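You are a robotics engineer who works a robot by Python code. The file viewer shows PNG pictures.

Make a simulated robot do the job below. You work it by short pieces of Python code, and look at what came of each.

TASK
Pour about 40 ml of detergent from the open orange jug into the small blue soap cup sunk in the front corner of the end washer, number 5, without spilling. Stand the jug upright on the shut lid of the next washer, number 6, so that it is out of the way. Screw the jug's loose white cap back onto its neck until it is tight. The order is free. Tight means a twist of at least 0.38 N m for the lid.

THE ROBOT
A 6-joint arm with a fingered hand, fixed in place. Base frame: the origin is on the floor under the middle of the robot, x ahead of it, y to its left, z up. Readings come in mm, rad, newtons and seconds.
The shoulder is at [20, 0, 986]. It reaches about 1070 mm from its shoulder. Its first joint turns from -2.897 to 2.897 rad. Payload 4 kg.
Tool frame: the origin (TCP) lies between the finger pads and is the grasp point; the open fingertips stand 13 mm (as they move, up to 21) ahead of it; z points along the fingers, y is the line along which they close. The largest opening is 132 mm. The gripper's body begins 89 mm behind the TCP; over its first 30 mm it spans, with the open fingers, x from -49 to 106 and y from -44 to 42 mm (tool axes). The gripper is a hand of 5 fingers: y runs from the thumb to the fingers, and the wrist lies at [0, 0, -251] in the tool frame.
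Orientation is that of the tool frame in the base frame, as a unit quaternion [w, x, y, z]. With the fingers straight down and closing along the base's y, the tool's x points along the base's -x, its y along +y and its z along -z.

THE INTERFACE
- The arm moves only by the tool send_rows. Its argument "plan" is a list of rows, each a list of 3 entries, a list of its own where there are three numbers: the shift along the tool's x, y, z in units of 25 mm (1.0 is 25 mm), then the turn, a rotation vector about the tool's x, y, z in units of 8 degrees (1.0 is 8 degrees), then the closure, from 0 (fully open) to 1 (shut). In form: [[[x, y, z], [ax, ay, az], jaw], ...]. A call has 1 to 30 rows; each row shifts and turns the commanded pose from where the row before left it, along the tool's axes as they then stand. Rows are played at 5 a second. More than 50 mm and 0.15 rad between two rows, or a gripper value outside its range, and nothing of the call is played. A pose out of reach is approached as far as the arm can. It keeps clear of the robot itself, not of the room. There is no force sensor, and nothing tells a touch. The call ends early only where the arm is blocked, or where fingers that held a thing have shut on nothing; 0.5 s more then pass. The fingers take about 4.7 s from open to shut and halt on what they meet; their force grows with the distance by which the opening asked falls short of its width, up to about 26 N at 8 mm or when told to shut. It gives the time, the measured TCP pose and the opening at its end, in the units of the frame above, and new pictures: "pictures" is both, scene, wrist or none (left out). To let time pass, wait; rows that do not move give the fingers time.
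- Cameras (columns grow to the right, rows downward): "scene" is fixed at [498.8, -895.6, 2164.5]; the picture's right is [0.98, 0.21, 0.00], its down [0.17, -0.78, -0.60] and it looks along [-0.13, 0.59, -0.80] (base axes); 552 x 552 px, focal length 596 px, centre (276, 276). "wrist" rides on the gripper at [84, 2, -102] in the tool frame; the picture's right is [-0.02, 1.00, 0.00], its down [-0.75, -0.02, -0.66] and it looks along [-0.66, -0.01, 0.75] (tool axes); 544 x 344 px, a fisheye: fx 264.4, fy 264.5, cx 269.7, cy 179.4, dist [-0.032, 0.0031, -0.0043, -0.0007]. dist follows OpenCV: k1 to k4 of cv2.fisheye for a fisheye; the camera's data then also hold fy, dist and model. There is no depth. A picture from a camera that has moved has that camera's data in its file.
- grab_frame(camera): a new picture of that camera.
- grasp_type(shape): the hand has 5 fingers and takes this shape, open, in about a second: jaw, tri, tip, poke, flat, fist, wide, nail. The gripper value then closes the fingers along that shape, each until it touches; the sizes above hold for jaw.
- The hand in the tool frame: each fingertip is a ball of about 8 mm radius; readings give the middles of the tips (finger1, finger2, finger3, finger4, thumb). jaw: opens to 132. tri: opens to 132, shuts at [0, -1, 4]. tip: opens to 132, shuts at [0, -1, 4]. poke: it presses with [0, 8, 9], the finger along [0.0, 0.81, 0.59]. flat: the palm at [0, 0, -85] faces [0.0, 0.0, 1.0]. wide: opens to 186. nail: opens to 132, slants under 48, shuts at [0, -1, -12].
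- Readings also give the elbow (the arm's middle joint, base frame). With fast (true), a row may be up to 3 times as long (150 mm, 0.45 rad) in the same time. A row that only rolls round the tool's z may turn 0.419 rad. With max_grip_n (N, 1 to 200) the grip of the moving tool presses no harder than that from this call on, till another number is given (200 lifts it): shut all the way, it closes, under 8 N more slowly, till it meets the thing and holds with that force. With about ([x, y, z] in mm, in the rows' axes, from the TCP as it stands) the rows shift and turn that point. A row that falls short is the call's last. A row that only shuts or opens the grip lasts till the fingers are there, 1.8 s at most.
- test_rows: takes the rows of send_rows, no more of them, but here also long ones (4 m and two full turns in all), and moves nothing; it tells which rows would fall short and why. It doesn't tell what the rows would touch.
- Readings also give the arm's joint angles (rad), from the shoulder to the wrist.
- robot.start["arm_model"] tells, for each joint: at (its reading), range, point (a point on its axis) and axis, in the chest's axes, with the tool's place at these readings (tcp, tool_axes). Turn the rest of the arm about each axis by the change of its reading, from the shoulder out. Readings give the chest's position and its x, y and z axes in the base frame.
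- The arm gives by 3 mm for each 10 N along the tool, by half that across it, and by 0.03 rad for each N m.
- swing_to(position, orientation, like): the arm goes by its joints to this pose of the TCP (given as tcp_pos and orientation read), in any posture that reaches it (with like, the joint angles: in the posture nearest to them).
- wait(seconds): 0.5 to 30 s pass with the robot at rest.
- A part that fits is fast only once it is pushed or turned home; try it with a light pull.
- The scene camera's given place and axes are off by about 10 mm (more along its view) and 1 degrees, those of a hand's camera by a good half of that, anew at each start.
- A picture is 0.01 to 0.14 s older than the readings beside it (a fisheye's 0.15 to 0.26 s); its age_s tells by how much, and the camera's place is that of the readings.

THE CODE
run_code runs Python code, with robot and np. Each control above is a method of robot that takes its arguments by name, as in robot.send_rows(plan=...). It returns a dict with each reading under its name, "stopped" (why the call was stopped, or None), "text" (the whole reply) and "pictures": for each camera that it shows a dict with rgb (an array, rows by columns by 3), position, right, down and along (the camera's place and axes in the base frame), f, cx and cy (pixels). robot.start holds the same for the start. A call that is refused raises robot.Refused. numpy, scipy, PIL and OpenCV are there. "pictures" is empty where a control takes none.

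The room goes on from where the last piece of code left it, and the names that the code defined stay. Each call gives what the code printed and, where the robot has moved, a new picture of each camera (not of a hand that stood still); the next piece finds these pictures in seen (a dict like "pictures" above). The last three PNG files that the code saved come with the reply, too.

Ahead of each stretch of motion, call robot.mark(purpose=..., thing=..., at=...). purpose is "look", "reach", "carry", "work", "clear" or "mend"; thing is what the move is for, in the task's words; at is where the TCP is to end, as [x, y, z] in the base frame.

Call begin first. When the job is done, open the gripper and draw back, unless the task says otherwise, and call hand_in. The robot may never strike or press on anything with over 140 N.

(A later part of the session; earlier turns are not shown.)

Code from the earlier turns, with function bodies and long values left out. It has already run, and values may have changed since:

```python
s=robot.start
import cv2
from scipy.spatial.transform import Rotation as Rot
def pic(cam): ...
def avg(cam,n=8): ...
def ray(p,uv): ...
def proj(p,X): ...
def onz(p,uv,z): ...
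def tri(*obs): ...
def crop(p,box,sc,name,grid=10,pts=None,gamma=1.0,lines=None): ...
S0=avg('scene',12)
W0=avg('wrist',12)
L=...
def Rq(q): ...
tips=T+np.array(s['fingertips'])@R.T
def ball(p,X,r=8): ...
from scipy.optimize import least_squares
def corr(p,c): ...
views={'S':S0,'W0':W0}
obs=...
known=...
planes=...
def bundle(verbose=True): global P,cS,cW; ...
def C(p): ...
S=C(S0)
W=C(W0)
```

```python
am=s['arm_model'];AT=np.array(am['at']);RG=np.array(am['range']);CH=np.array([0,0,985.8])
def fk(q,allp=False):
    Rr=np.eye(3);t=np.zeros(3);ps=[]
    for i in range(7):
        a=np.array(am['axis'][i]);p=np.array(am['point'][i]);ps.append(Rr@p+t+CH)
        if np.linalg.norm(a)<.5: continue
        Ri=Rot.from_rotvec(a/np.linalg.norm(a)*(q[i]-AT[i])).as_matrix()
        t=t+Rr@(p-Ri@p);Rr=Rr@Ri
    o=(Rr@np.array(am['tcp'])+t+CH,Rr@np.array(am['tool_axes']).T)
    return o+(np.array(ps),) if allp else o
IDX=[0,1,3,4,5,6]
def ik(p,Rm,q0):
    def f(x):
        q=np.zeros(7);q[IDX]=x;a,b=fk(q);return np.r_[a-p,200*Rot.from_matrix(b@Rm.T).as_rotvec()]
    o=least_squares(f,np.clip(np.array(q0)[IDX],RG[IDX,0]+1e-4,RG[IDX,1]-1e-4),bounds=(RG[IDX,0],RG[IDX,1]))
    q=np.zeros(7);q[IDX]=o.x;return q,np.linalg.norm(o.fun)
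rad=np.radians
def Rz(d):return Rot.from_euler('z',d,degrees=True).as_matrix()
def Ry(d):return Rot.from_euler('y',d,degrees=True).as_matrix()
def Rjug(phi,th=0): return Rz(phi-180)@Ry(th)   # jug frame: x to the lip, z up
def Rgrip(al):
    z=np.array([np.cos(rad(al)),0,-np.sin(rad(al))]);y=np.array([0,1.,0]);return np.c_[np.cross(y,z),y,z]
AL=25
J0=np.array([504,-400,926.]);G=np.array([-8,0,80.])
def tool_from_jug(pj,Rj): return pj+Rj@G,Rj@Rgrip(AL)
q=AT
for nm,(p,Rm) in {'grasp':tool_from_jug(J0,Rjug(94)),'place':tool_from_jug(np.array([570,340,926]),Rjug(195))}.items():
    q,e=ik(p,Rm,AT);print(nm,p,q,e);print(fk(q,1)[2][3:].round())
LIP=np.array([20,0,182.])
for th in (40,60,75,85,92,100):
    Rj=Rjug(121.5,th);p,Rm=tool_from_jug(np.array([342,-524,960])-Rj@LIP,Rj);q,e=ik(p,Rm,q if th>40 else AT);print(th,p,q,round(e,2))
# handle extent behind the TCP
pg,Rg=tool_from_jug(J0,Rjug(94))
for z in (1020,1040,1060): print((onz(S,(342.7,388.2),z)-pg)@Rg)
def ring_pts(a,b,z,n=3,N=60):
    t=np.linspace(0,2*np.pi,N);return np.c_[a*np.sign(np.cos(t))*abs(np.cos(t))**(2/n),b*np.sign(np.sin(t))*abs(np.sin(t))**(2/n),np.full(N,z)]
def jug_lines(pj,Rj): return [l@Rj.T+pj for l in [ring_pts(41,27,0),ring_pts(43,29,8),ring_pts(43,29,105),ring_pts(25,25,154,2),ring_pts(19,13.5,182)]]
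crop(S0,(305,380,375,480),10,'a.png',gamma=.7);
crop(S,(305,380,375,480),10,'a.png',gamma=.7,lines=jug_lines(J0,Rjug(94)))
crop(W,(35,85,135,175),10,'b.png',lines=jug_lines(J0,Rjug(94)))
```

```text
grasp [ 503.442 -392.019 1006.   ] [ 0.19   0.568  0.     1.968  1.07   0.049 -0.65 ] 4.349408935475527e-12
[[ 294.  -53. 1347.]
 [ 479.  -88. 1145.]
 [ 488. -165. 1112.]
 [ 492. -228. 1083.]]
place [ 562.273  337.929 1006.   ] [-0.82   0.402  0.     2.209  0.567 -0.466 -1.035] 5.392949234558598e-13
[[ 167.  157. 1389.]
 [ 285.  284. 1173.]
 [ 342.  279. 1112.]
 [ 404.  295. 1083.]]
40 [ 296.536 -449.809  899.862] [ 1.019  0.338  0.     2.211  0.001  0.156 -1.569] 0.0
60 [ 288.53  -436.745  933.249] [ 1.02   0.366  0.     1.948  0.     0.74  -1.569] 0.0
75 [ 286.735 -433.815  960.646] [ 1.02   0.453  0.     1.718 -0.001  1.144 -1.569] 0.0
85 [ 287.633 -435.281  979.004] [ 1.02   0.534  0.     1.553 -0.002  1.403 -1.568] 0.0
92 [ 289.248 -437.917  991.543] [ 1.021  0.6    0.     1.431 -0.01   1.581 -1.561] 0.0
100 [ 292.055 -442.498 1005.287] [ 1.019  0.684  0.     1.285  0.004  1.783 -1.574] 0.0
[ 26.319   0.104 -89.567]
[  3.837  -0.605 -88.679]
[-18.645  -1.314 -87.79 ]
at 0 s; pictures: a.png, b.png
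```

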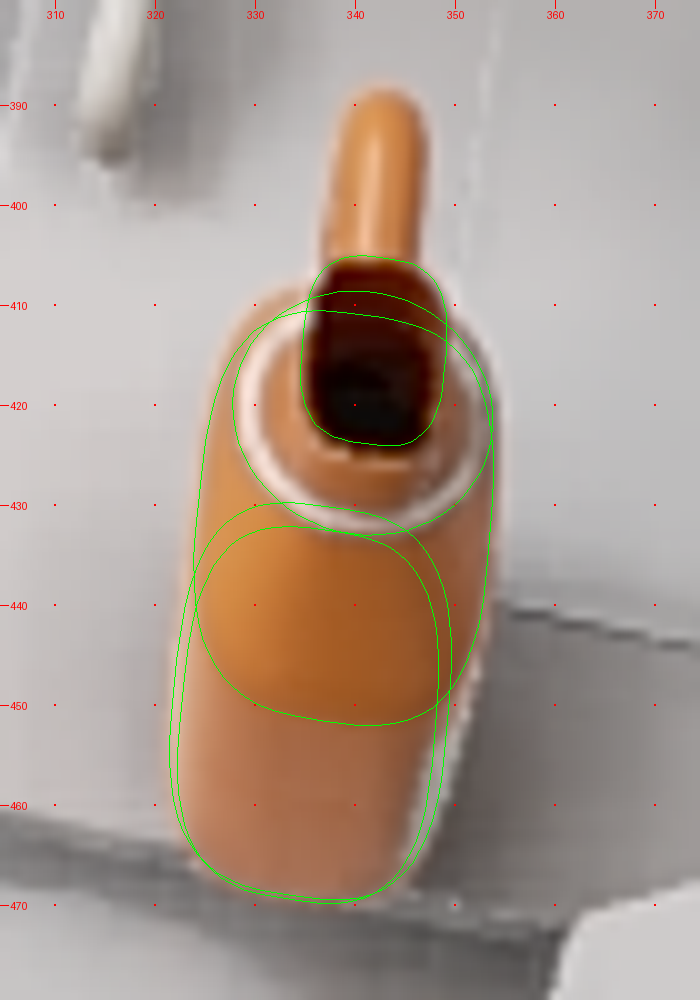

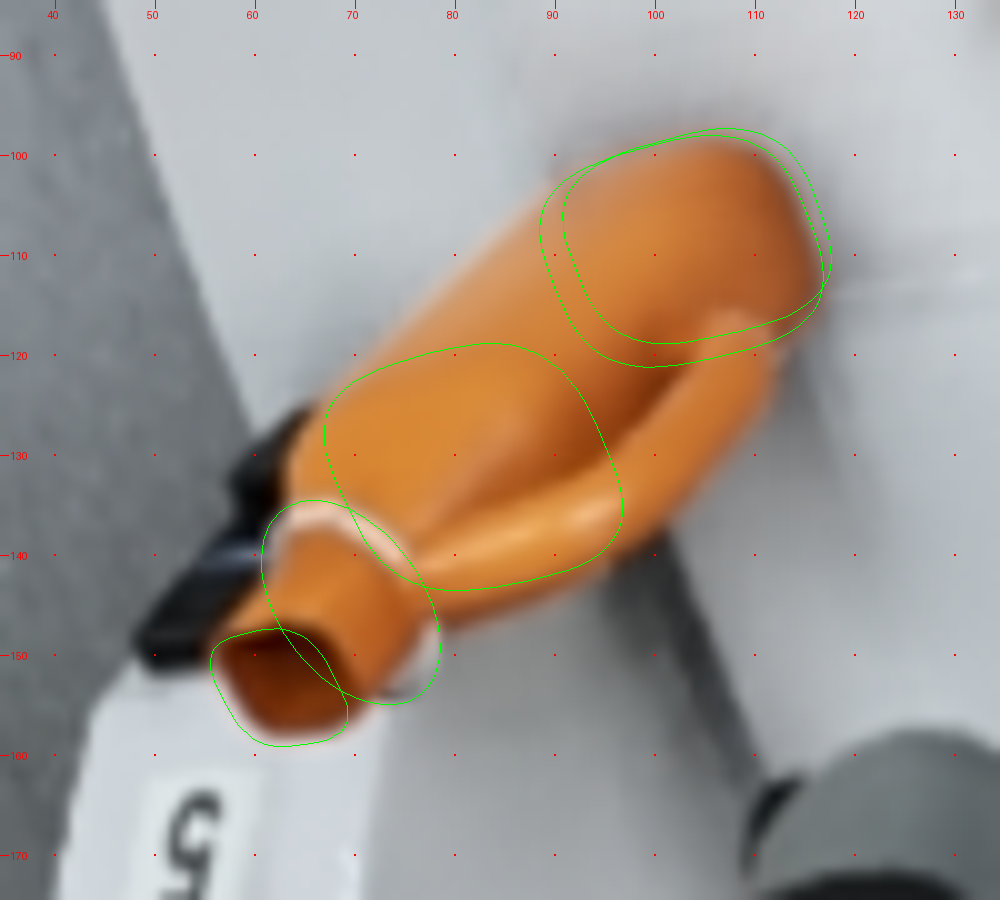

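```python
from scipy.interpolate import CubicSpline,PchipInterpolator
from scipy.spatial.transform import RotationSpline,Slerp
cmd={'p':np.array([378.,-1.7,1331.]),'R':fk(AT)[1].copy(),'j':0.}
u_,_,v_=np.linalg.svd(cmd['R']);cmd['R']=u_@v_
LOG=[];last=s
def rows_of(poses,jaws):
    p,Rm=cmd['p'],cmd['R'];rows=[]
    for (a,b),j in zip(poses,jaws):
        rows.append([(Rm.T@(a-p)/25).tolist(),(Rot.from_matrix(Rm.T@b).as_rotvec()/rad(8)).tolist(),float(j)]);p,Rm=a,b
    return rows
def meas(r=None):
    r=r or last;return np.array(r['tcp_pos']),Rq(r['orientation'])
def report(r):
    p,Rm=meas(r);pf,Rf=fk(np.array(r['joint angles']))
    print('t',r['clock'],'stop',r['stopped'],'tcp',p,'err',(p-cmd['p']).round(1),'fkerr',(pf-cmd['p']).round(1),'rot',Rot.from_matrix(cmd['R'].T@Rm).as_rotvec(),'fkrot',Rot.from_matrix(cmd['R'].T@Rf).as_rotvec().round(4).tolist(),'w',r['grip_width'],'q',r['joint angles'])
def go(poses,jaw=None,quiet=False,**kw):
    global last
    n=len(poses);jaws=np.full(n,cmd['j']) if jaw is None else (np.full(n,jaw) if np.isscalar(jaw) else jaw)
    r=robot.send_rows(plan=rows_of(poses,jaws),**kw)
    cmd.update(p=np.array(poses[-1][0]),R=np.array(poses[-1][1]),j=float(jaws[-1]));last=r;LOG.append((dict(cmd),r))
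    if not quiet or r['stopped']: report(r)
    if r['stopped']: print(r['text'])
    return r
def ease(n,k=.3):
    t=np.linspace(0,1,1001);v=np.minimum(1,np.minimum(t,1-t)/k)+.05;c=np.cumsum(v);c=(c-c[0])/(c[-1]-c[0]);return np.interp(np.arange(1,n+1)/n,t,c)
def path(wps,step=30,astep=.1,n=None,k=.3):
    ps=[cmd['p']]+[np.array(w[0],float) for w in wps];Rs=Rot.from_matrix([cmd['R']]+[w[1] for w in wps])
    d=[max(np.linalg.norm(ps[i+1]-ps[i])/step,(Rs[i].inv()*Rs[i+1]).magnitude()/astep,1e-3) for i in range(len(wps))]
    t=np.r_[0,np.cumsum(d)];n=n or max(2,int(np.ceil(t[-1]/(1-k))))
    ts=np.clip(ease(n,k)*t[-1],0,t[-1])
    Pp=PchipInterpolator(t,np.array(ps))(ts);RR=(RotationSpline(t,Rs) if len(wps)>1 else Slerp(t,Rs))(ts).as_matrix()
    return list(zip(Pp,RR))
def check(poses):
    q=np.array(last['joint angles'])
    for p,Rm in poses:
        q,e=ik(p,Rm,q);print(p.round(),q.round(2),round(e,1),'cam',(p+Rm@[95,0,-102]).round(),'J4',fk(q,1)[2][4].round())
    print(robot.test_rows(plan=rows_of(poses,[cmd['j']]*len(poses)))['text'])
G=np.array([-13,0,92.])
pg,Rg=tool_from_jug(J0,Rjug(94))
pre=pg-110*Rg[:,2]+[0,0,15]
Rmid=Slerp([0,1],Rot.from_matrix([cmd['R'],Rg]))(.62).as_matrix()
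pa=path([([440,-215,1170],Rmid)],35,.12)
check(pa)
robot.mark(purpose='reach',thing='orange jug',at=pg.round().tolist())
go(pa)
W1=avg('wrist',8);S1=avg('scene',6);r1=last
crop(C(W1),(0,0,544,344),2,'a.png',grid=20,lines=jug_lines(J0,Rjug(94)))
```

```text
[ 379.   -5. 1328.] [ 0.02 -0.03  0.    1.32 -0.03  1.84 -1.54] 0.0 cam [ 283.   -3. 1429.] J4 [ 296.   -4. 1556.]
[ 381.  -13. 1322.] [ 0.05 -0.05  0.    1.35 -0.12  1.8  -1.45] 0.0 cam [ 283.   -6. 1421.] J4 [ 293.  -13. 1552.]
[ 385.  -27. 1312.] [ 0.11 -0.06  0.    1.39 -0.34  1.74 -1.25] 0.0 cam [ 284.  -11. 1407.] J4 [ 290.  -30. 1544.]
[ 390.  -45. 1299.] [ 0.23 -0.03  0.    1.4  -0.87  1.69 -0.78] 0.0 cam [ 287.  -18. 1388.] J4 [ 298.  -66. 1536.]
[ 397.  -66. 1283.] [ 0.31  0.06  0.    1.33 -1.47  1.69 -0.18] 4.4 cam [ 291.  -26. 1364.] J4 [ 330. -100. 1529.]
[ 403.  -87. 1266.] [ 0.33  0.09  0.    1.3  -1.47  1.73 -0.11] 23.3 cam [ 297.  -35. 1340.] J4 [ 346. -112. 1522.]
[ 409. -108. 1250.] [ 0.34  0.14  0.    1.28 -1.47  1.78 -0.03] 41.5 cam [ 304.  -44. 1315.] J4 [ 364. -123. 1513.]
[ 415. -130. 1234.] [ 0.35  0.18  0.    1.25 -1.47  1.82  0.06] 58.8 cam [ 312.  -53. 1289.] J4 [ 384. -134. 1503.]
[ 421. -151. 1218.] [ 0.36  0.23  0.    1.22 -1.47  1.88  0.16] 75.1 cam [ 322.  -64. 1263.] J4 [ 405. -144. 1491.]
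[ 428. -172. 1202.] [ 0.36  0.29  0.    1.19 -1.47  1.94  0.27] 90.1 cam [ 334.  -75. 1237.] J4 [ 429. -154. 1476.]
[ 433. -190. 1189.] [ 0.36  0.34  0.    1.16 -1.47  1.99  0.37] 101.6 cam [ 345.  -85. 1215.] J4 [ 449. -161. 1461.]
[ 437. -203. 1179.] [ 0.37  0.37  0.    1.14 -1.47  2.01  0.42] 109.4 cam [ 353.  -93. 1198.] J4 [ 460. -173. 1453.]
[ 439. -212. 1173.] [ 0.39  0.39  0.    1.12 -1.47  2.01  0.45] 114.2 cam [ 359.  -99. 1188.] J4 [ 465. -182. 1448.]
[ 440. -215. 1170.] [ 0.39  0.4   0.    1.11 -1.47  2.01  0.46] 116.2 cam [ 361. -101. 1184.] J4 [ 467. -186. 1445.]
would fall short: row 5, 6, 7, 8, 9, 10, 11, 12, 13, 14 (row 5: joint 4 at its end (1 is at the shoulder); short by 6.0 mm and 0.017 rad; another posture of the arm reaches the last pose)
fingertips at the last pose, as now bent (base frame): [[481.0, -158.0, 1128.0], [494.0, -170.0, 1143.0], [507.0, -182.0, 1158.0], [520.0, -194.0, 1173.0], [381.0, -261.0, 1184.0]]
t 2.0 stop None tcp [ 397.1  -62.1 1285.5] err [-42.9 152.9 115.5] fkerr [-43.2 152.8 116.3] rot [-0.377  0.407 -0.591] fkrot [-0.3793, 0.407, -0.5923] w 131.9 q [0.311, 0.049, 0.0, 1.328, -1.45, 1.681, -0.213]
at 2 s; pictures: scene, wrist, a.png
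```

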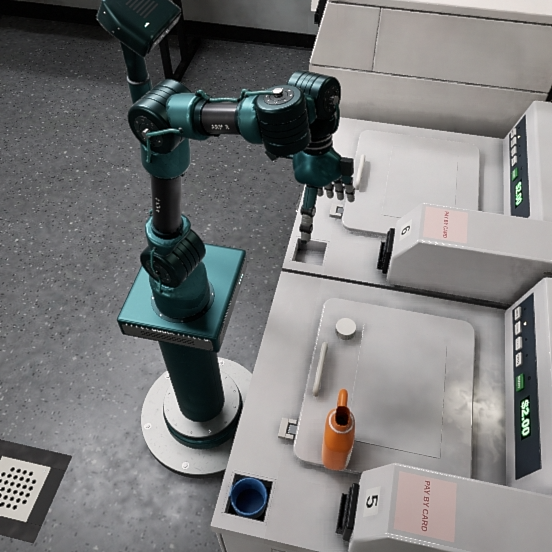

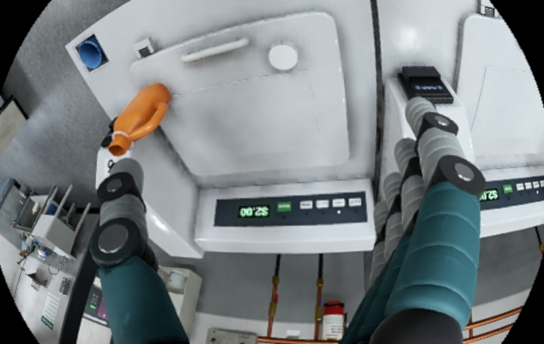

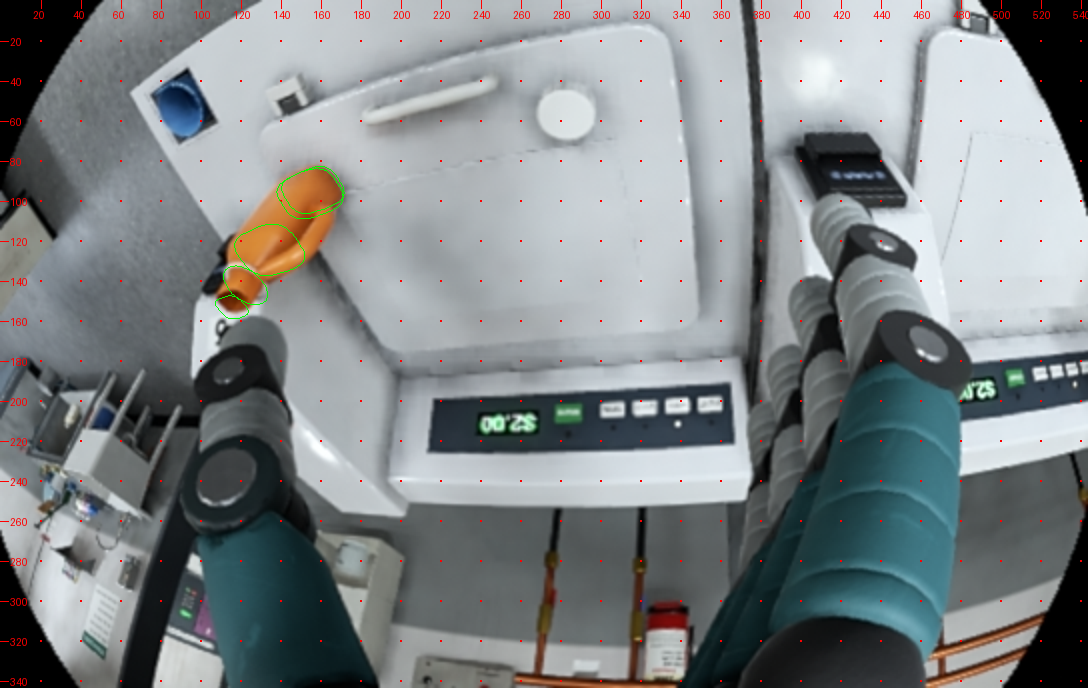

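```python
print(last['text'])
q0=np.array(last['joint angles'])
pre=pg-125*Rg[:,2]+[0,0,35]
Rpre=Rjug(97)@Rgrip(33)
q1,e=ik(pre,Rpre,[0.19,0.568,0,1.968,1.07,0.049,-0.65]);print(pre,q1,e)
for t in np.linspace(0,1,13):
    p,Rm,ps=fk(q0+(q1-q0)*t,1);print(p.round(),Rm[:,2].round(2),(p+Rm@[95,0,-102]).round(),ps[4].round(), (p+np.array(s['fingertips'])@Rm.T)[:,2].min().round())
```

```text
clock: 2.0
tcp_pos: [397.1, -62.1, 1285.5]
orientation: [0.077, 0.115, 0.988, -0.072]
grip_width: 131.9
shape: jaw
fingertips: [[34.9, 74.8, 4.6], [12.1, 74.3, 5.5], [-11.9, 74.4, 4.7], [-35.4, 74.5, 4.5], [0.0, -75.8, 2.6]]
joint angles: [0.311, 0.049, 0.0, 1.328, -1.45, 1.681, -0.213]
elbow: [77.1, -16.9, 1436.7]
out of reach, approached as far as the arm can: row 5 (row 5: joint 4 at its end (1 is at the shoulder); short by 6.0 mm and 0.017 rad)
joints allow a turn about the tool's z of: [3.142, -2.793]
chest position: [0.1, -0.3, 985.3]
chest axes: [[1.0, 0.0, 0.0], [0.0, 1.0, 0.0], [0.0, 0.0, 1.0]]
[ 495.191 -274.019 1105.827] [-0.024  0.319  0.     1.928  1.119  0.383 -0.835] 6.5859015946406356e-12
[ 397.  -62. 1286.] [ 0.14 -0.16 -0.98] [ 291.  -26. 1370.] [ 327.  -99. 1530.] 1267.0
[ 423.  -35. 1263.] [ 0.11 -0.04 -0.99] [ 323.    1. 1353.] [ 346.  -95. 1510.] 1255.0
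[ 454.  -15. 1242.] [ 0.12  0.06 -0.99] [ 358.   23. 1335.] [ 362.  -89. 1488.] 1231.0
[ 487.   -6. 1219.] [ 0.16  0.12 -0.98] [ 394.   37. 1314.] [ 378.  -83. 1467.] 1202.0
[ 519.   -7. 1194.] [ 0.2   0.14 -0.97] [ 431.   44. 1288.] [ 391.  -75. 1445.] 1173.0
[ 548.  -20. 1167.] [ 0.25  0.11 -0.96] [ 464.   43. 1259.] [ 403.  -66. 1422.] 1145.0
[ 570.  -44. 1140.] [ 0.3   0.04 -0.95] [ 493.   34. 1226.] [ 414.  -57. 1400.] 1116.0
[ 582.  -77. 1113.] [ 0.32 -0.07 -0.94] [ 514.   16. 1192.] [ 422.  -47. 1377.] 1091.0
[ 583. -116. 1091.] [ 0.32 -0.21 -0.92] [ 526.   -8. 1157.] [ 429.  -36. 1354.] 1071.0
[ 573. -160. 1077.] [ 0.3  -0.37 -0.88] [ 528.  -38. 1126.] [ 434.  -25. 1332.] 1059.0
[ 554. -203. 1073.] [ 0.25 -0.53 -0.81] [ 520.  -71. 1102.] [ 438.  -13. 1309.] 1060.0
[ 526. -242. 1083.] [ 0.18 -0.69 -0.7 ] [ 503. -105. 1086.] [ 439.   -2. 1287.] 1061.0
[ 495. -274. 1106.] [ 0.1  -0.83 -0.54] [ 478. -138. 1082.] [ 439.   10. 1266.] 1074.0
at 2 s; pictures: none, as the robot has not moved
```

```python
def ikpos(p,w,q0):
    o=least_squares(lambda x:fk(np.r_[x[0],x[1],0,x[2],w])[0]-p,np.array(q0)[[0,1,3]]);x=o.x;return np.r_[x[0],x[1],0,x[2],w]
for w in ([1.15,.9,-1.3],[1.1,.7,-1.1],[.9,.8,-1.0]):
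    qm=ikpos(np.array([465,-225,1165]),w,q1);print(qm)
    for t in np.linspace(0,1,7):
        p,Rm,ps=fk(q0+(qm-q0)*t,1);print('  ',p.round(),Rm[:,2].round(2),Rm[:,0].round(2),(p+Rm@[95,0,-102]).round(),ps[4].round(), (p+np.array(s['fingertips'])@Rm.T)[:,2].min().round())
```

```text
[ 0.013  0.216  0.     1.645  1.15   0.9   -1.3  ]
   [ 397.  -62. 1286.] [ 0.14 -0.16 -0.98] [-0.96  0.21 -0.17] [ 291.  -26. 1370.] [ 327.  -99. 1530.] 1267.0
   [ 442.  -34. 1263.] [ 0.12 -0.02 -0.99] [-0.91  0.41 -0.12] [ 344.    6. 1352.] [ 350.  -88. 1507.] 1257.0
   [ 493.  -33. 1238.] [ 0.17  0.05 -0.98] [-0.8   0.59 -0.11] [ 399.   18. 1328.] [ 371.  -75. 1483.] 1225.0
   [ 532.  -60. 1210.] [ 0.23  0.   -0.97] [-0.66  0.74 -0.15] [ 446.    9. 1294.] [ 390.  -60. 1458.] 1194.0
   [ 545. -111. 1182.] [ 0.25 -0.14 -0.96] [-0.49  0.83 -0.25] [ 473.  -17. 1256.] [ 406.  -43. 1433.] 1169.0
   [ 523. -172. 1163.] [ 0.18 -0.35 -0.92] [-0.33  0.86 -0.39] [ 473.  -55. 1220.] [ 420.  -25. 1408.] 1148.0
   [ 465. -225. 1165.] [ 0.01 -0.57 -0.82] [-0.22  0.8  -0.56] [ 443.  -91. 1196.] [ 430.   -5. 1382.] 1133.0
[-0.048  0.157  0.     1.803  1.1    0.7   -1.1  ]
   [ 397.  -62. 1286.] [ 0.14 -0.16 -0.98] [-0.96  0.21 -0.17] [ 291.  -26. 1370.] [ 327.  -99. 1530.] 1267.0
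   [ 441.  -22. 1258.] [ 0.13  0.01 -0.99] [-0.9   0.42 -0.11] [ 342.   17. 1349.] [ 348.  -84. 1503.] 1251.0
   [ 492.  -12. 1230.] [ 0.2   0.09 -0.98] [-0.78  0.61 -0.1 ] [ 398.   37. 1320.] [ 366.  -67. 1476.] 1213.0
   [ 533.  -37. 1198.] [ 0.28  0.03 -0.96] [-0.62  0.77 -0.16] [ 446.   34. 1281.] [ 380.  -47. 1448.] 1178.0
   [ 548.  -91. 1168.] [ 0.32 -0.15 -0.94] [-0.43  0.86 -0.28] [ 475.    6. 1237.] [ 390.  -26. 1419.] 1150.0
   [ 524. -160. 1152.] [ 0.26 -0.41 -0.87] [-0.26  0.84 -0.47] [ 473.  -39. 1196.] [ 396.   -4. 1391.] 1140.0
   [ 465. -225. 1165.] [ 0.11 -0.68 -0.73] [-0.16  0.71 -0.69] [ 439.  -88. 1174.] [ 399.   18. 1362.] 1135.0
[ 0.049  0.103  0.     1.786  0.9    0.8   -1.   ]
   [ 397.  -62. 1286.] [ 0.14 -0.16 -0.98] [-0.96  0.21 -0.17] [ 291.  -26. 1370.] [ 327.  -99. 1530.] 1267.0
   [ 434.  -29. 1262.] [ 0.13 -0.   -0.99] [-0.9   0.42 -0.12] [ 335.   11. 1352.] [ 342.  -88. 1507.] 1256.0
   [ 477.  -22. 1239.] [ 0.19  0.07 -0.98] [-0.79  0.61 -0.1 ] [ 384.   29. 1329.] [ 354.  -76. 1483.] 1223.0
   [ 514.  -44. 1212.] [ 0.26  0.04 -0.96] [-0.62  0.77 -0.14] [ 428.   25. 1297.] [ 364.  -63. 1459.] 1192.0
   [ 530.  -93. 1185.] [ 0.31 -0.1  -0.95] [-0.43  0.87 -0.23] [ 457.   -1. 1260.] [ 372.  -48. 1435.] 1165.0
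   [ 515. -159. 1166.] [ 0.28 -0.31 -0.91] [-0.24  0.89 -0.38] [ 463.  -42. 1222.] [ 376.  -33. 1411.] 1150.0
   [ 465. -225. 1165.] [ 0.16 -0.55 -0.82] [-0.1   0.81 -0.57] [ 439.  -91. 1194.] [ 379.  -18. 1387.] 1147.0
at 2 s; pictures: none, as the robot has not moved
```

```python
def quat(Rm):
    x,y,z,w=Rot.from_matrix(Rm).as_quat();return [w,x,y,z]
def swing(p,Rm,q):
    global last
    Rm=Rot.from_matrix(Rm).as_matrix()
    r=robot.swing_to(position=list(map(float,p)),orientation=list(map(float,quat(Rm))),like=list(map(float,q)))
    cmd.update(p=np.array(p,float),R=Rm);last=r;LOG.append((dict(cmd),r));report(r);return r
qm=ikpos(np.array([470,-240,1150]),[1.1,.62,-1.02],q1)
pm,Rm=fk(qm)
robot.mark(purpose='reach',thing='orange jug',at=pg.round().tolist())
swing(pm,Rm,qm);print(last['text'])
W2=avg('wrist',10);S2=avg('scene',6);r2=last
crop(C(W2),(0,0,544,344),2,'a.png',grid=20,lines=jug_lines(J0,Rjug(94)))
```

```text
t 6.8 stop None tcp [ 470.1 -240.2 1149.5] err [ 0.1 -0.2 -0.5] fkerr [-0.3 -0.4  0.7] rot [-0.006  0.004  0.003] fkrot [-0.003, 0.0047, 0.0041] w 131.9 q [-0.035, 0.187, 0.0, 1.841, 1.094, 0.623, -1.018]
clock: 6.8
tcp_pos: [470.1, -240.2, 1149.5]
orientation: [0.297, 0.595, 0.7, -0.261]
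grip_width: 131.9
shape: jaw
fingertips: [[34.9, 74.8, 4.6], [12.1, 74.3, 5.5], [-11.9, 74.4, 4.7], [-35.4, 74.5, 4.5], [0.0, -75.8, 2.6]]
joint angles: [-0.035, 0.187, 0.0, 1.841, 1.094, 0.623, -1.018]
elbow: [144.5, 4.4, 1425.5]
chest position: [0.1, -0.3, 985.3]
chest axes: [[1.0, 0.0, 0.0], [0.0, 1.0, 0.0], [0.0, 0.0, 1.0]]
at 7 s; pictures: scene, wrist, a.png
```

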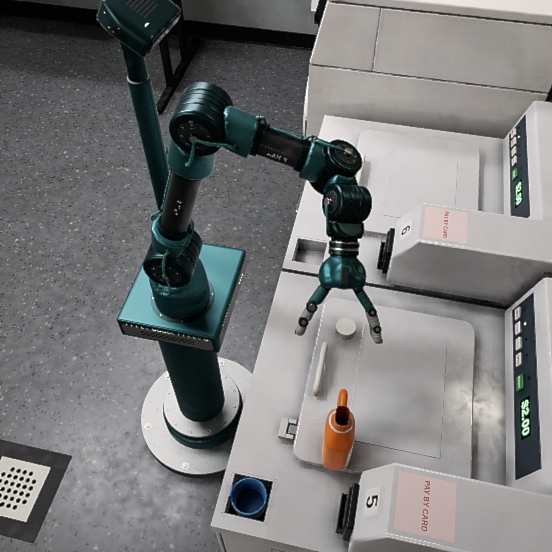

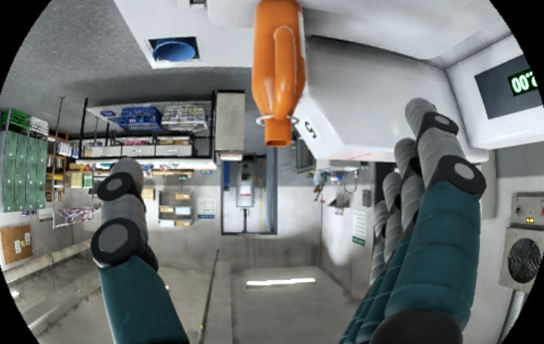

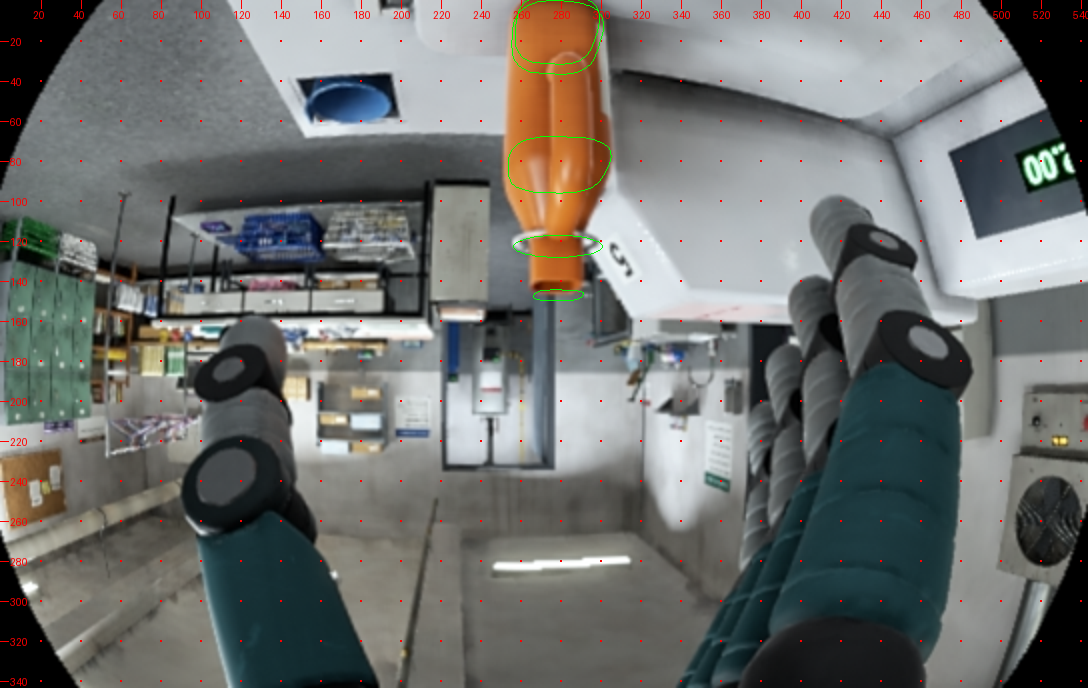

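```python
crop(W2,(235,0,335,160),7,'a.png')
crop(W2,(135,20,215,80),12,'b.png',gamma=.7)
crop(W1,(60,20,170,100),10,'c.png',gamma=.6)
```

```text
at 7 s; pictures: a.png, b.png, c.png
```

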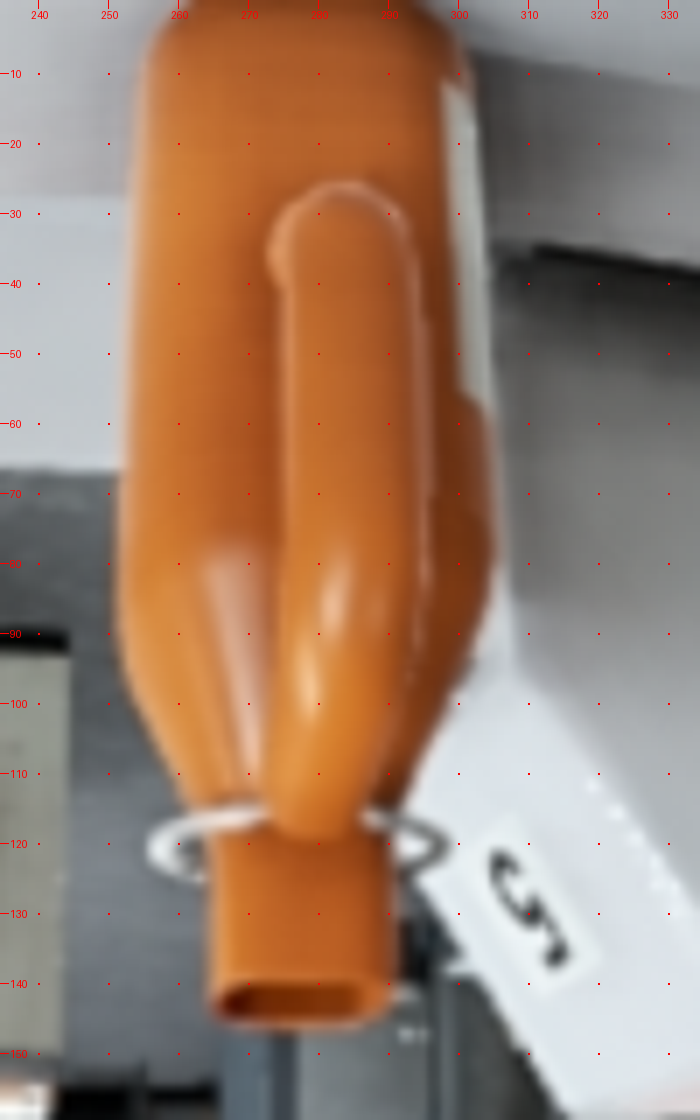

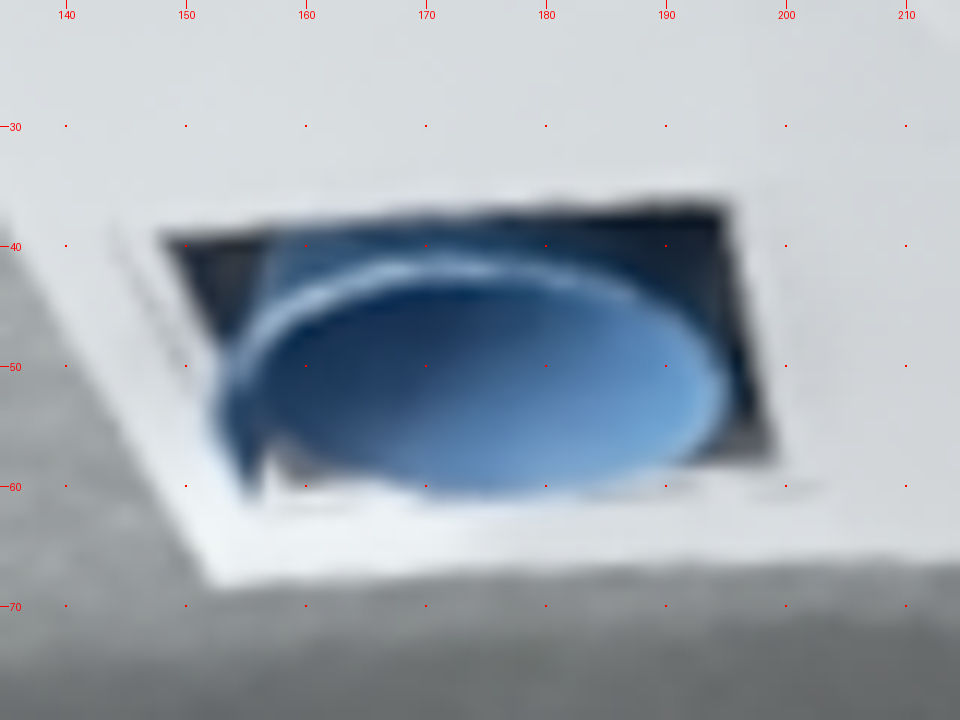

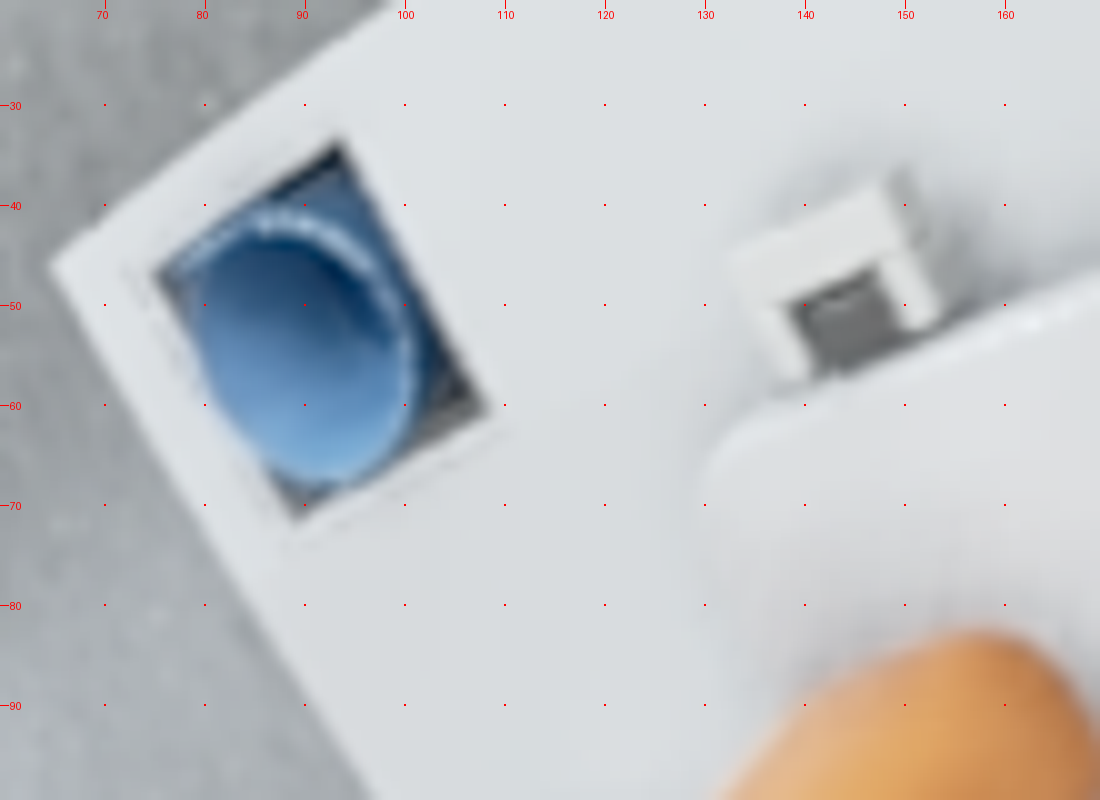

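```python
def tips_of(r):
    p,Rm=meas(r);return p+np.array(r['fingertips'])@Rm.T
crop(C(S2),(285,270,395,355),10,'a.png',gamma=.7,lines=[ball(S,t) for t in tips_of(r2)])
crop(W1,(95,75,185,175),10,'b.png',gamma=.8)
crop(W1,(255,30,315,85),12,'c.png',gamma=2)
```

```text
at 7 s; pictures: a.png, b.png, c.png
```

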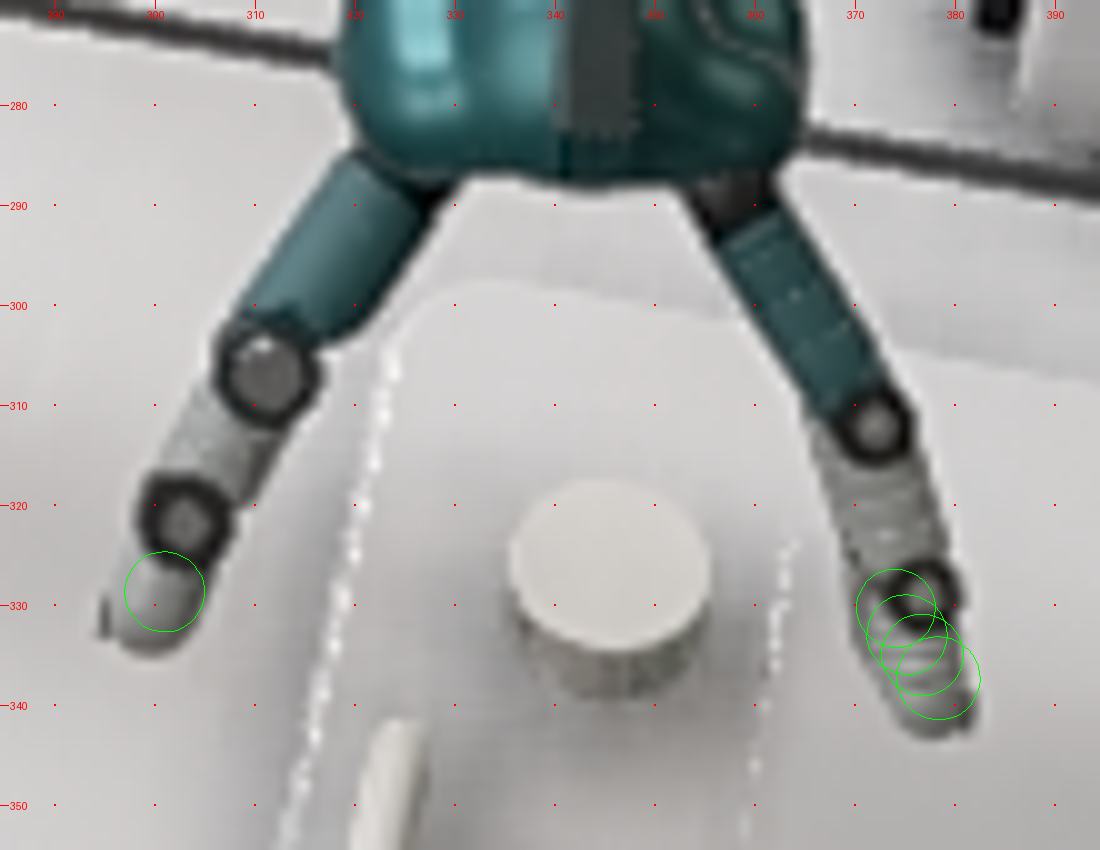

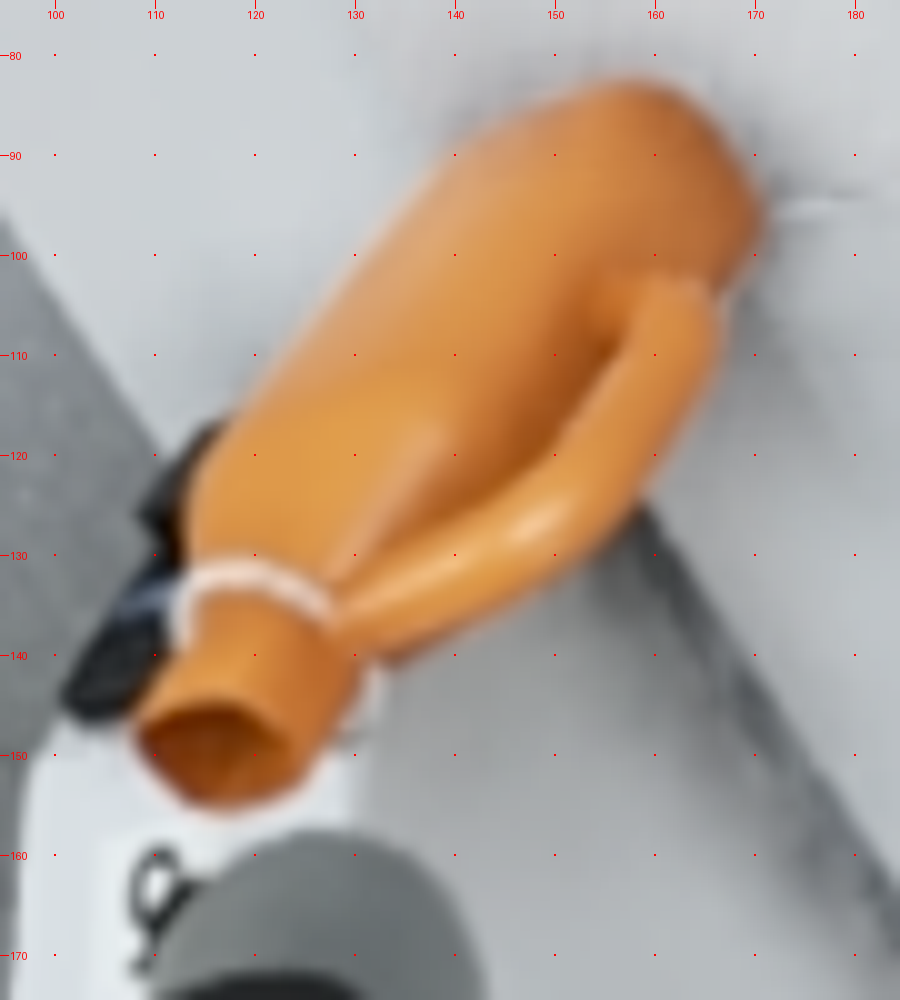

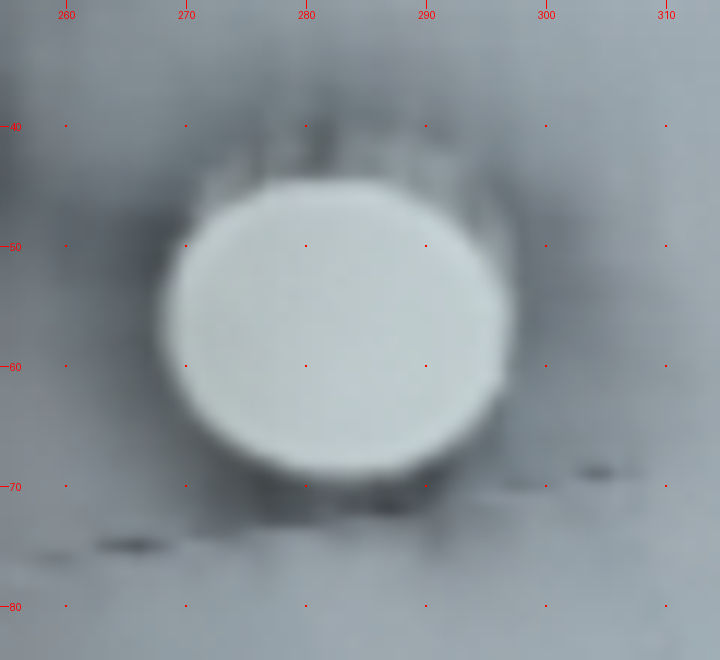

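```python
views['W1']=W1;views['W2']=W2
for n,uv in {'rec_xm_yp':(93.6,33),'rec_xp_yp':(108.5,60.8),'rec_xp_ym':(89,71.8),'rec_xm_ym':(75,46.8),'corner5':(64.3,45.8),'cap':(282.6,56.9),'ring':(122.2,140)}.items(): obs.append(('W1',n,uv,1.0))
for n,uv in {'rec_xm_yp':(147.3,38.8),'rec_xp_yp':(195.5,36),'rec_xp_ym':(199.3,58.2),'corner5':(152.2,68.5),'five':(310,129.3),'ring':(277,120.3)}.items(): obs.append(('W2',n,uv,.8))
for v,uv in {'S':(342,415.3),'W0':(63.3,152.4),'W1':(116.6,150.2),'W2':(277.3,143)}.items(): obs.append((v,'mouth',uv,1.0))
for v,uv in {'S':(248.3,495.8),'W0':(54.8,60.2),'W1':(89.7,54.3),'W2':(174.5,51)}.items(): obs.append((v,'cup',uv,.8))
t2=tips_of(r2);known+=[('S',t2[4],(300,330.3),.8),('S',t2[3],(377.8,339.2),.8)]
bundle()
S=C(S0)
```

```text
13.294981061902078 [-2.62  -4.535 14.564  0.006 -0.011 -0.001] [ 2.059 -3.936  4.805 -0.005  0.004 -0.   ] [4.649 4.164 4.192 0.003 0.004 0.002 0.778 0.65  0.738 0.004 0.003 0.002]
cap [478.5 -99.8 956.7] [1.3 1.1 2.7] [('S', [-0.1, 0.0]), ('W0', [0.0, -0.3]), ('W1', [0.2, 0.9])]
corner5 [ 284.1 -593.6  912.6] [1.4 2.2 2. ] [('S', [-0.2, 0.0]), ('W0', [-0.0, -0.3]), ('W1', [0.2, 0.6]), ('W2', [0.3, -0.5])]
cup [ 345.4 -522.2  916.3] [1.2 2.2 2.2] [('S', [0.1, 0.0]), ('W0', [-0.0, -0.6]), ('W1', [-0.0, 0.6]), ('W2', [-0.0, -0.1])]
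five [ 581.5 -525.  1056. ] [1.1 2.  1.7] [('S', [-0.2, -0.1]), ('W0', [-0.4, 0.2]), ('W2', [0.4, -0.1])]
latch5 [ 376.2 -344.1  924.6] [1.2 1.6 2.4] [('S', [-0.2, -0.1]), ('W0', [0.0, 0.2])]
latch5b [ 376.9 -387.5  924.8] [2.6 3.1 2.6] [('S', [0.1, 0.4]), ('W0', [0.4, -0.3])]
latch6 [378.2 281.3 924.7] [3.2 3.7 2.7] [('S', [-0.1, 0.2]), ('W0', [0.1, 0.1])]
mouth [ 502.8 -394.7 1104.1] [1.  2.  1.2] [('S', [-0.5, -0.1]), ('W0', [0.1, -0.4]), ('W1', [-0.2, 0.9]), ('W2', [0.2, -0.3])]
rec6_xm_yp [306.3 187.6 912.2] [2.  1.6 2.1] [('S', [-0.2, 0.0]), ('W0', [0.0, 0.2])]
rec6_xp_yp [388.  187.8 912.2] [1.9 1.7 2.1] [('S', [-0.0, -0.1]), ('W0', [-0.1, 0.0])]
rec_xm_ym [ 304.1 -562.8  911.9] [1.5 2.2 2. ] [('S', [0.2, -0.1]), ('W0', [-0.2, -0.2]), ('W1', [-0.8, 0.5])]
rec_xm_yp [ 304.6 -480.4  912.3] [1.2 1.9 1.9] [('S', [0.2, 0.1]), ('W0', [0.1, -0.3]), ('W1', [0.0, 0.4]), ('W2', [-0.1, 0.2])]
rec_xp_ym [ 386.1 -563.3  912. ] [1.1 2.2 2. ] [('S', [-0.1, -0.1]), ('W0', [0.1, -0.3]), ('W1', [-0.1, 0.9]), ('W2', [0.2, 0.3])]
rec_xp_yp [ 387.  -481.3  912.5] [1.  1.9 1.9] [('S', [0.2, 0.2]), ('W0', [0.1, -0.5]), ('W1', [0.4, 0.9]), ('W2', [-0.2, 0.0])]
ring [ 502.2 -394.4 1078.6] [1.  2.5 1.3] [('S', [-1.2, 0.3]), ('W0', [0.3, -0.4]), ('W1', [0.4, 0.9]), ('W2', [-0.1, -0.1])]
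six [ 583.1  144.3 1056.6] [1.6 1.7 2. ] [('S', [0.3, 0.1]), ('W0', [0.0, -0.3])]
at 7 s; pictures: none, as the robot has not moved
```

```python
def bundle(verbose=True):
    global cS,cW,P,V
    names=sorted({o[1] for o in obs});wv=[k for k in views if k[0]=='W'];o0=12+6*len(wv)
    x0=np.r_[cS,cW,np.zeros(6*len(wv)),np.concatenate([tri(*[(C(views[v]),uv) for v,n,uv,sg in obs if n==k])[0] for k in names])]
    def Vs(x):
        V={'S':corr(views['S'],x[:6])}
        for i,k in enumerate(wv): V[k]=corr(views[k],x[6:12]+x[12+6*i:18+6*i])
        return V
    def res(x):
        V=Vs(x);Pt={n:x[o0+3*i:o0+3+3*i] for i,n in enumerate(names)}
        r=[(proj(V[v],Pt[n])[0]-uv)/sg*1.6 for v,n,uv,sg in obs]+[(proj(V[v],X)[0]-uv)/sg for v,X,uv,sg in known]
        for pl in planes:
            z=np.array([Pt[n][2] for n in pl]); r.append((z-z.mean())/.5)
        r+=[x[:3]/[7,7,15],x[3:6]/.012,x[6:9]/[4,4,6],x[9:12]/.007,x[12:o0]/np.tile([.5,.5,.5,.002,.002,.002],len(wv))]
        return np.concatenate(r)
    o=least_squares(res,x0,x_scale='jac',loss='soft_l1',f_scale=2)
    x=o.x;cS=x[:6];cW=x[6:12];P={n:x[o0+3*i:o0+3+3*i] for i,n in enumerate(names)};V=Vs(x)
    Cv=np.sqrt(np.diag(np.linalg.inv(o.jac.T@o.jac)))
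    print(o.cost,cS,cW,Cv[:12])
    for i,n in enumerate(names):print(n,P[n].round(1),Cv[o0+3*i:o0+3+3*i].round(1),[ (ob[0],(o.fun[2*j:2*j+2]*ob[3]/1.6).round(1).tolist()) for j,ob in enumerate(obs) if ob[1]==n] if verbose else '')
bundle(False);S=V['S']
def orange(a):
    a=np.asarray(a,float);return (a[...,0]-a[...,2])/(a[...,0]+a[...,2]+20)
def contour(p,box,thr=.2,up=6):
    m=cv2.resize(orange(p['rgb'])[box[1]:box[3],box[0]:box[2]],None,fx=up,fy=up,interpolation=cv2.INTER_LINEAR)>thr
    cs,_=cv2.findContours(m.astype(np.uint8),cv2.RETR_EXTERNAL,cv2.CHAIN_APPROX_NONE);c=max(cs,key=len)[:,0]
    return ((c+.5)/up-.5+box[:2])[::8]
J0=np.array([502.7,-394.5,926.])
HP=np.array([[-40,0,52],[-62,0,55],[-72,0,70],[-72,0,118],[-64,0,132],[-25,0,145]],float)
def jug_lines(pj,Rj): return [l@Rj.T+pj for l in [ring_pts(39,26,0,2.7),ring_pts(42,28.5,6,2.7),ring_pts(42,28.5,108,2.7),ring_pts(24.3,24.3,152.6,2),ring_pts(19,13.5,178,2.7),HP+[0,8,0],HP-[0,8,0]]]
crop(V['W2'],(235,0,335,160),6,'a.png',lines=jug_lines(J0,Rjug(94)))
crop(V['W1'],(95,75,185,175),9,'b.png',lines=jug_lines(J0,Rjug(94)))
crop(S,(305,380,375,480),9,'c.png',gamma=.7,lines=jug_lines(J0,Rjug(94)))
```

```text
15.399031832716663 [-1.729 -4.219 14.868  0.006 -0.012 -0.002] [ 2.588 -3.515  5.016 -0.006  0.004 -0.002] [4.413 3.426 4.01  0.003 0.004 0.002 0.83  0.762 0.829 0.003 0.003 0.002]
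cap [ 478.7 -100.3  957.8] [1.2 1.  2.1] 
corner5 [ 284.9 -594.1  914.2] [1.5 2.1 2. ] 
cup [ 346.3 -522.7  918.1] [1.3 1.9 2.1] 
five [ 582.  -525.2 1057. ] [1.3 1.8 1.7] 
latch5 [ 376.4 -344.6  925.6] [1.2 1.4 2.1] 
latch5b [ 377.2 -388.   925.7] [1.8 2.2 2.1] 
latch6 [378.  279.8 925.7] [2.4 2.7 2.2] 
mouth [ 503.6 -395.1 1105.1] [1.  1.6 1.2] 
rec6_xm_yp [306.3 186.1 913.9] [1.8 1.6 2.1] 
rec6_xp_yp [387.8 186.3 913.8] [1.7 1.6 2.1] 
rec_xm_ym [ 304.8 -563.4  913.6] [1.5 2.  2. ] 
rec_xm_yp [ 305.3 -481.   913.9] [1.3 1.7 2. ] 
rec_xp_ym [ 386.8 -563.8  913.7] [1.3 2.  2. ] 
rec_xp_yp [ 387.6 -481.8  914. ] [1.2 1.7 2. ] 
ring [ 503.2 -394.8 1079.6] [1.1 1.9 1.3] 
six [ 582.5  143.5 1057.3] [1.5 1.5 1.7]
at 7 s; pictures: a.png, b.png, c.png
```

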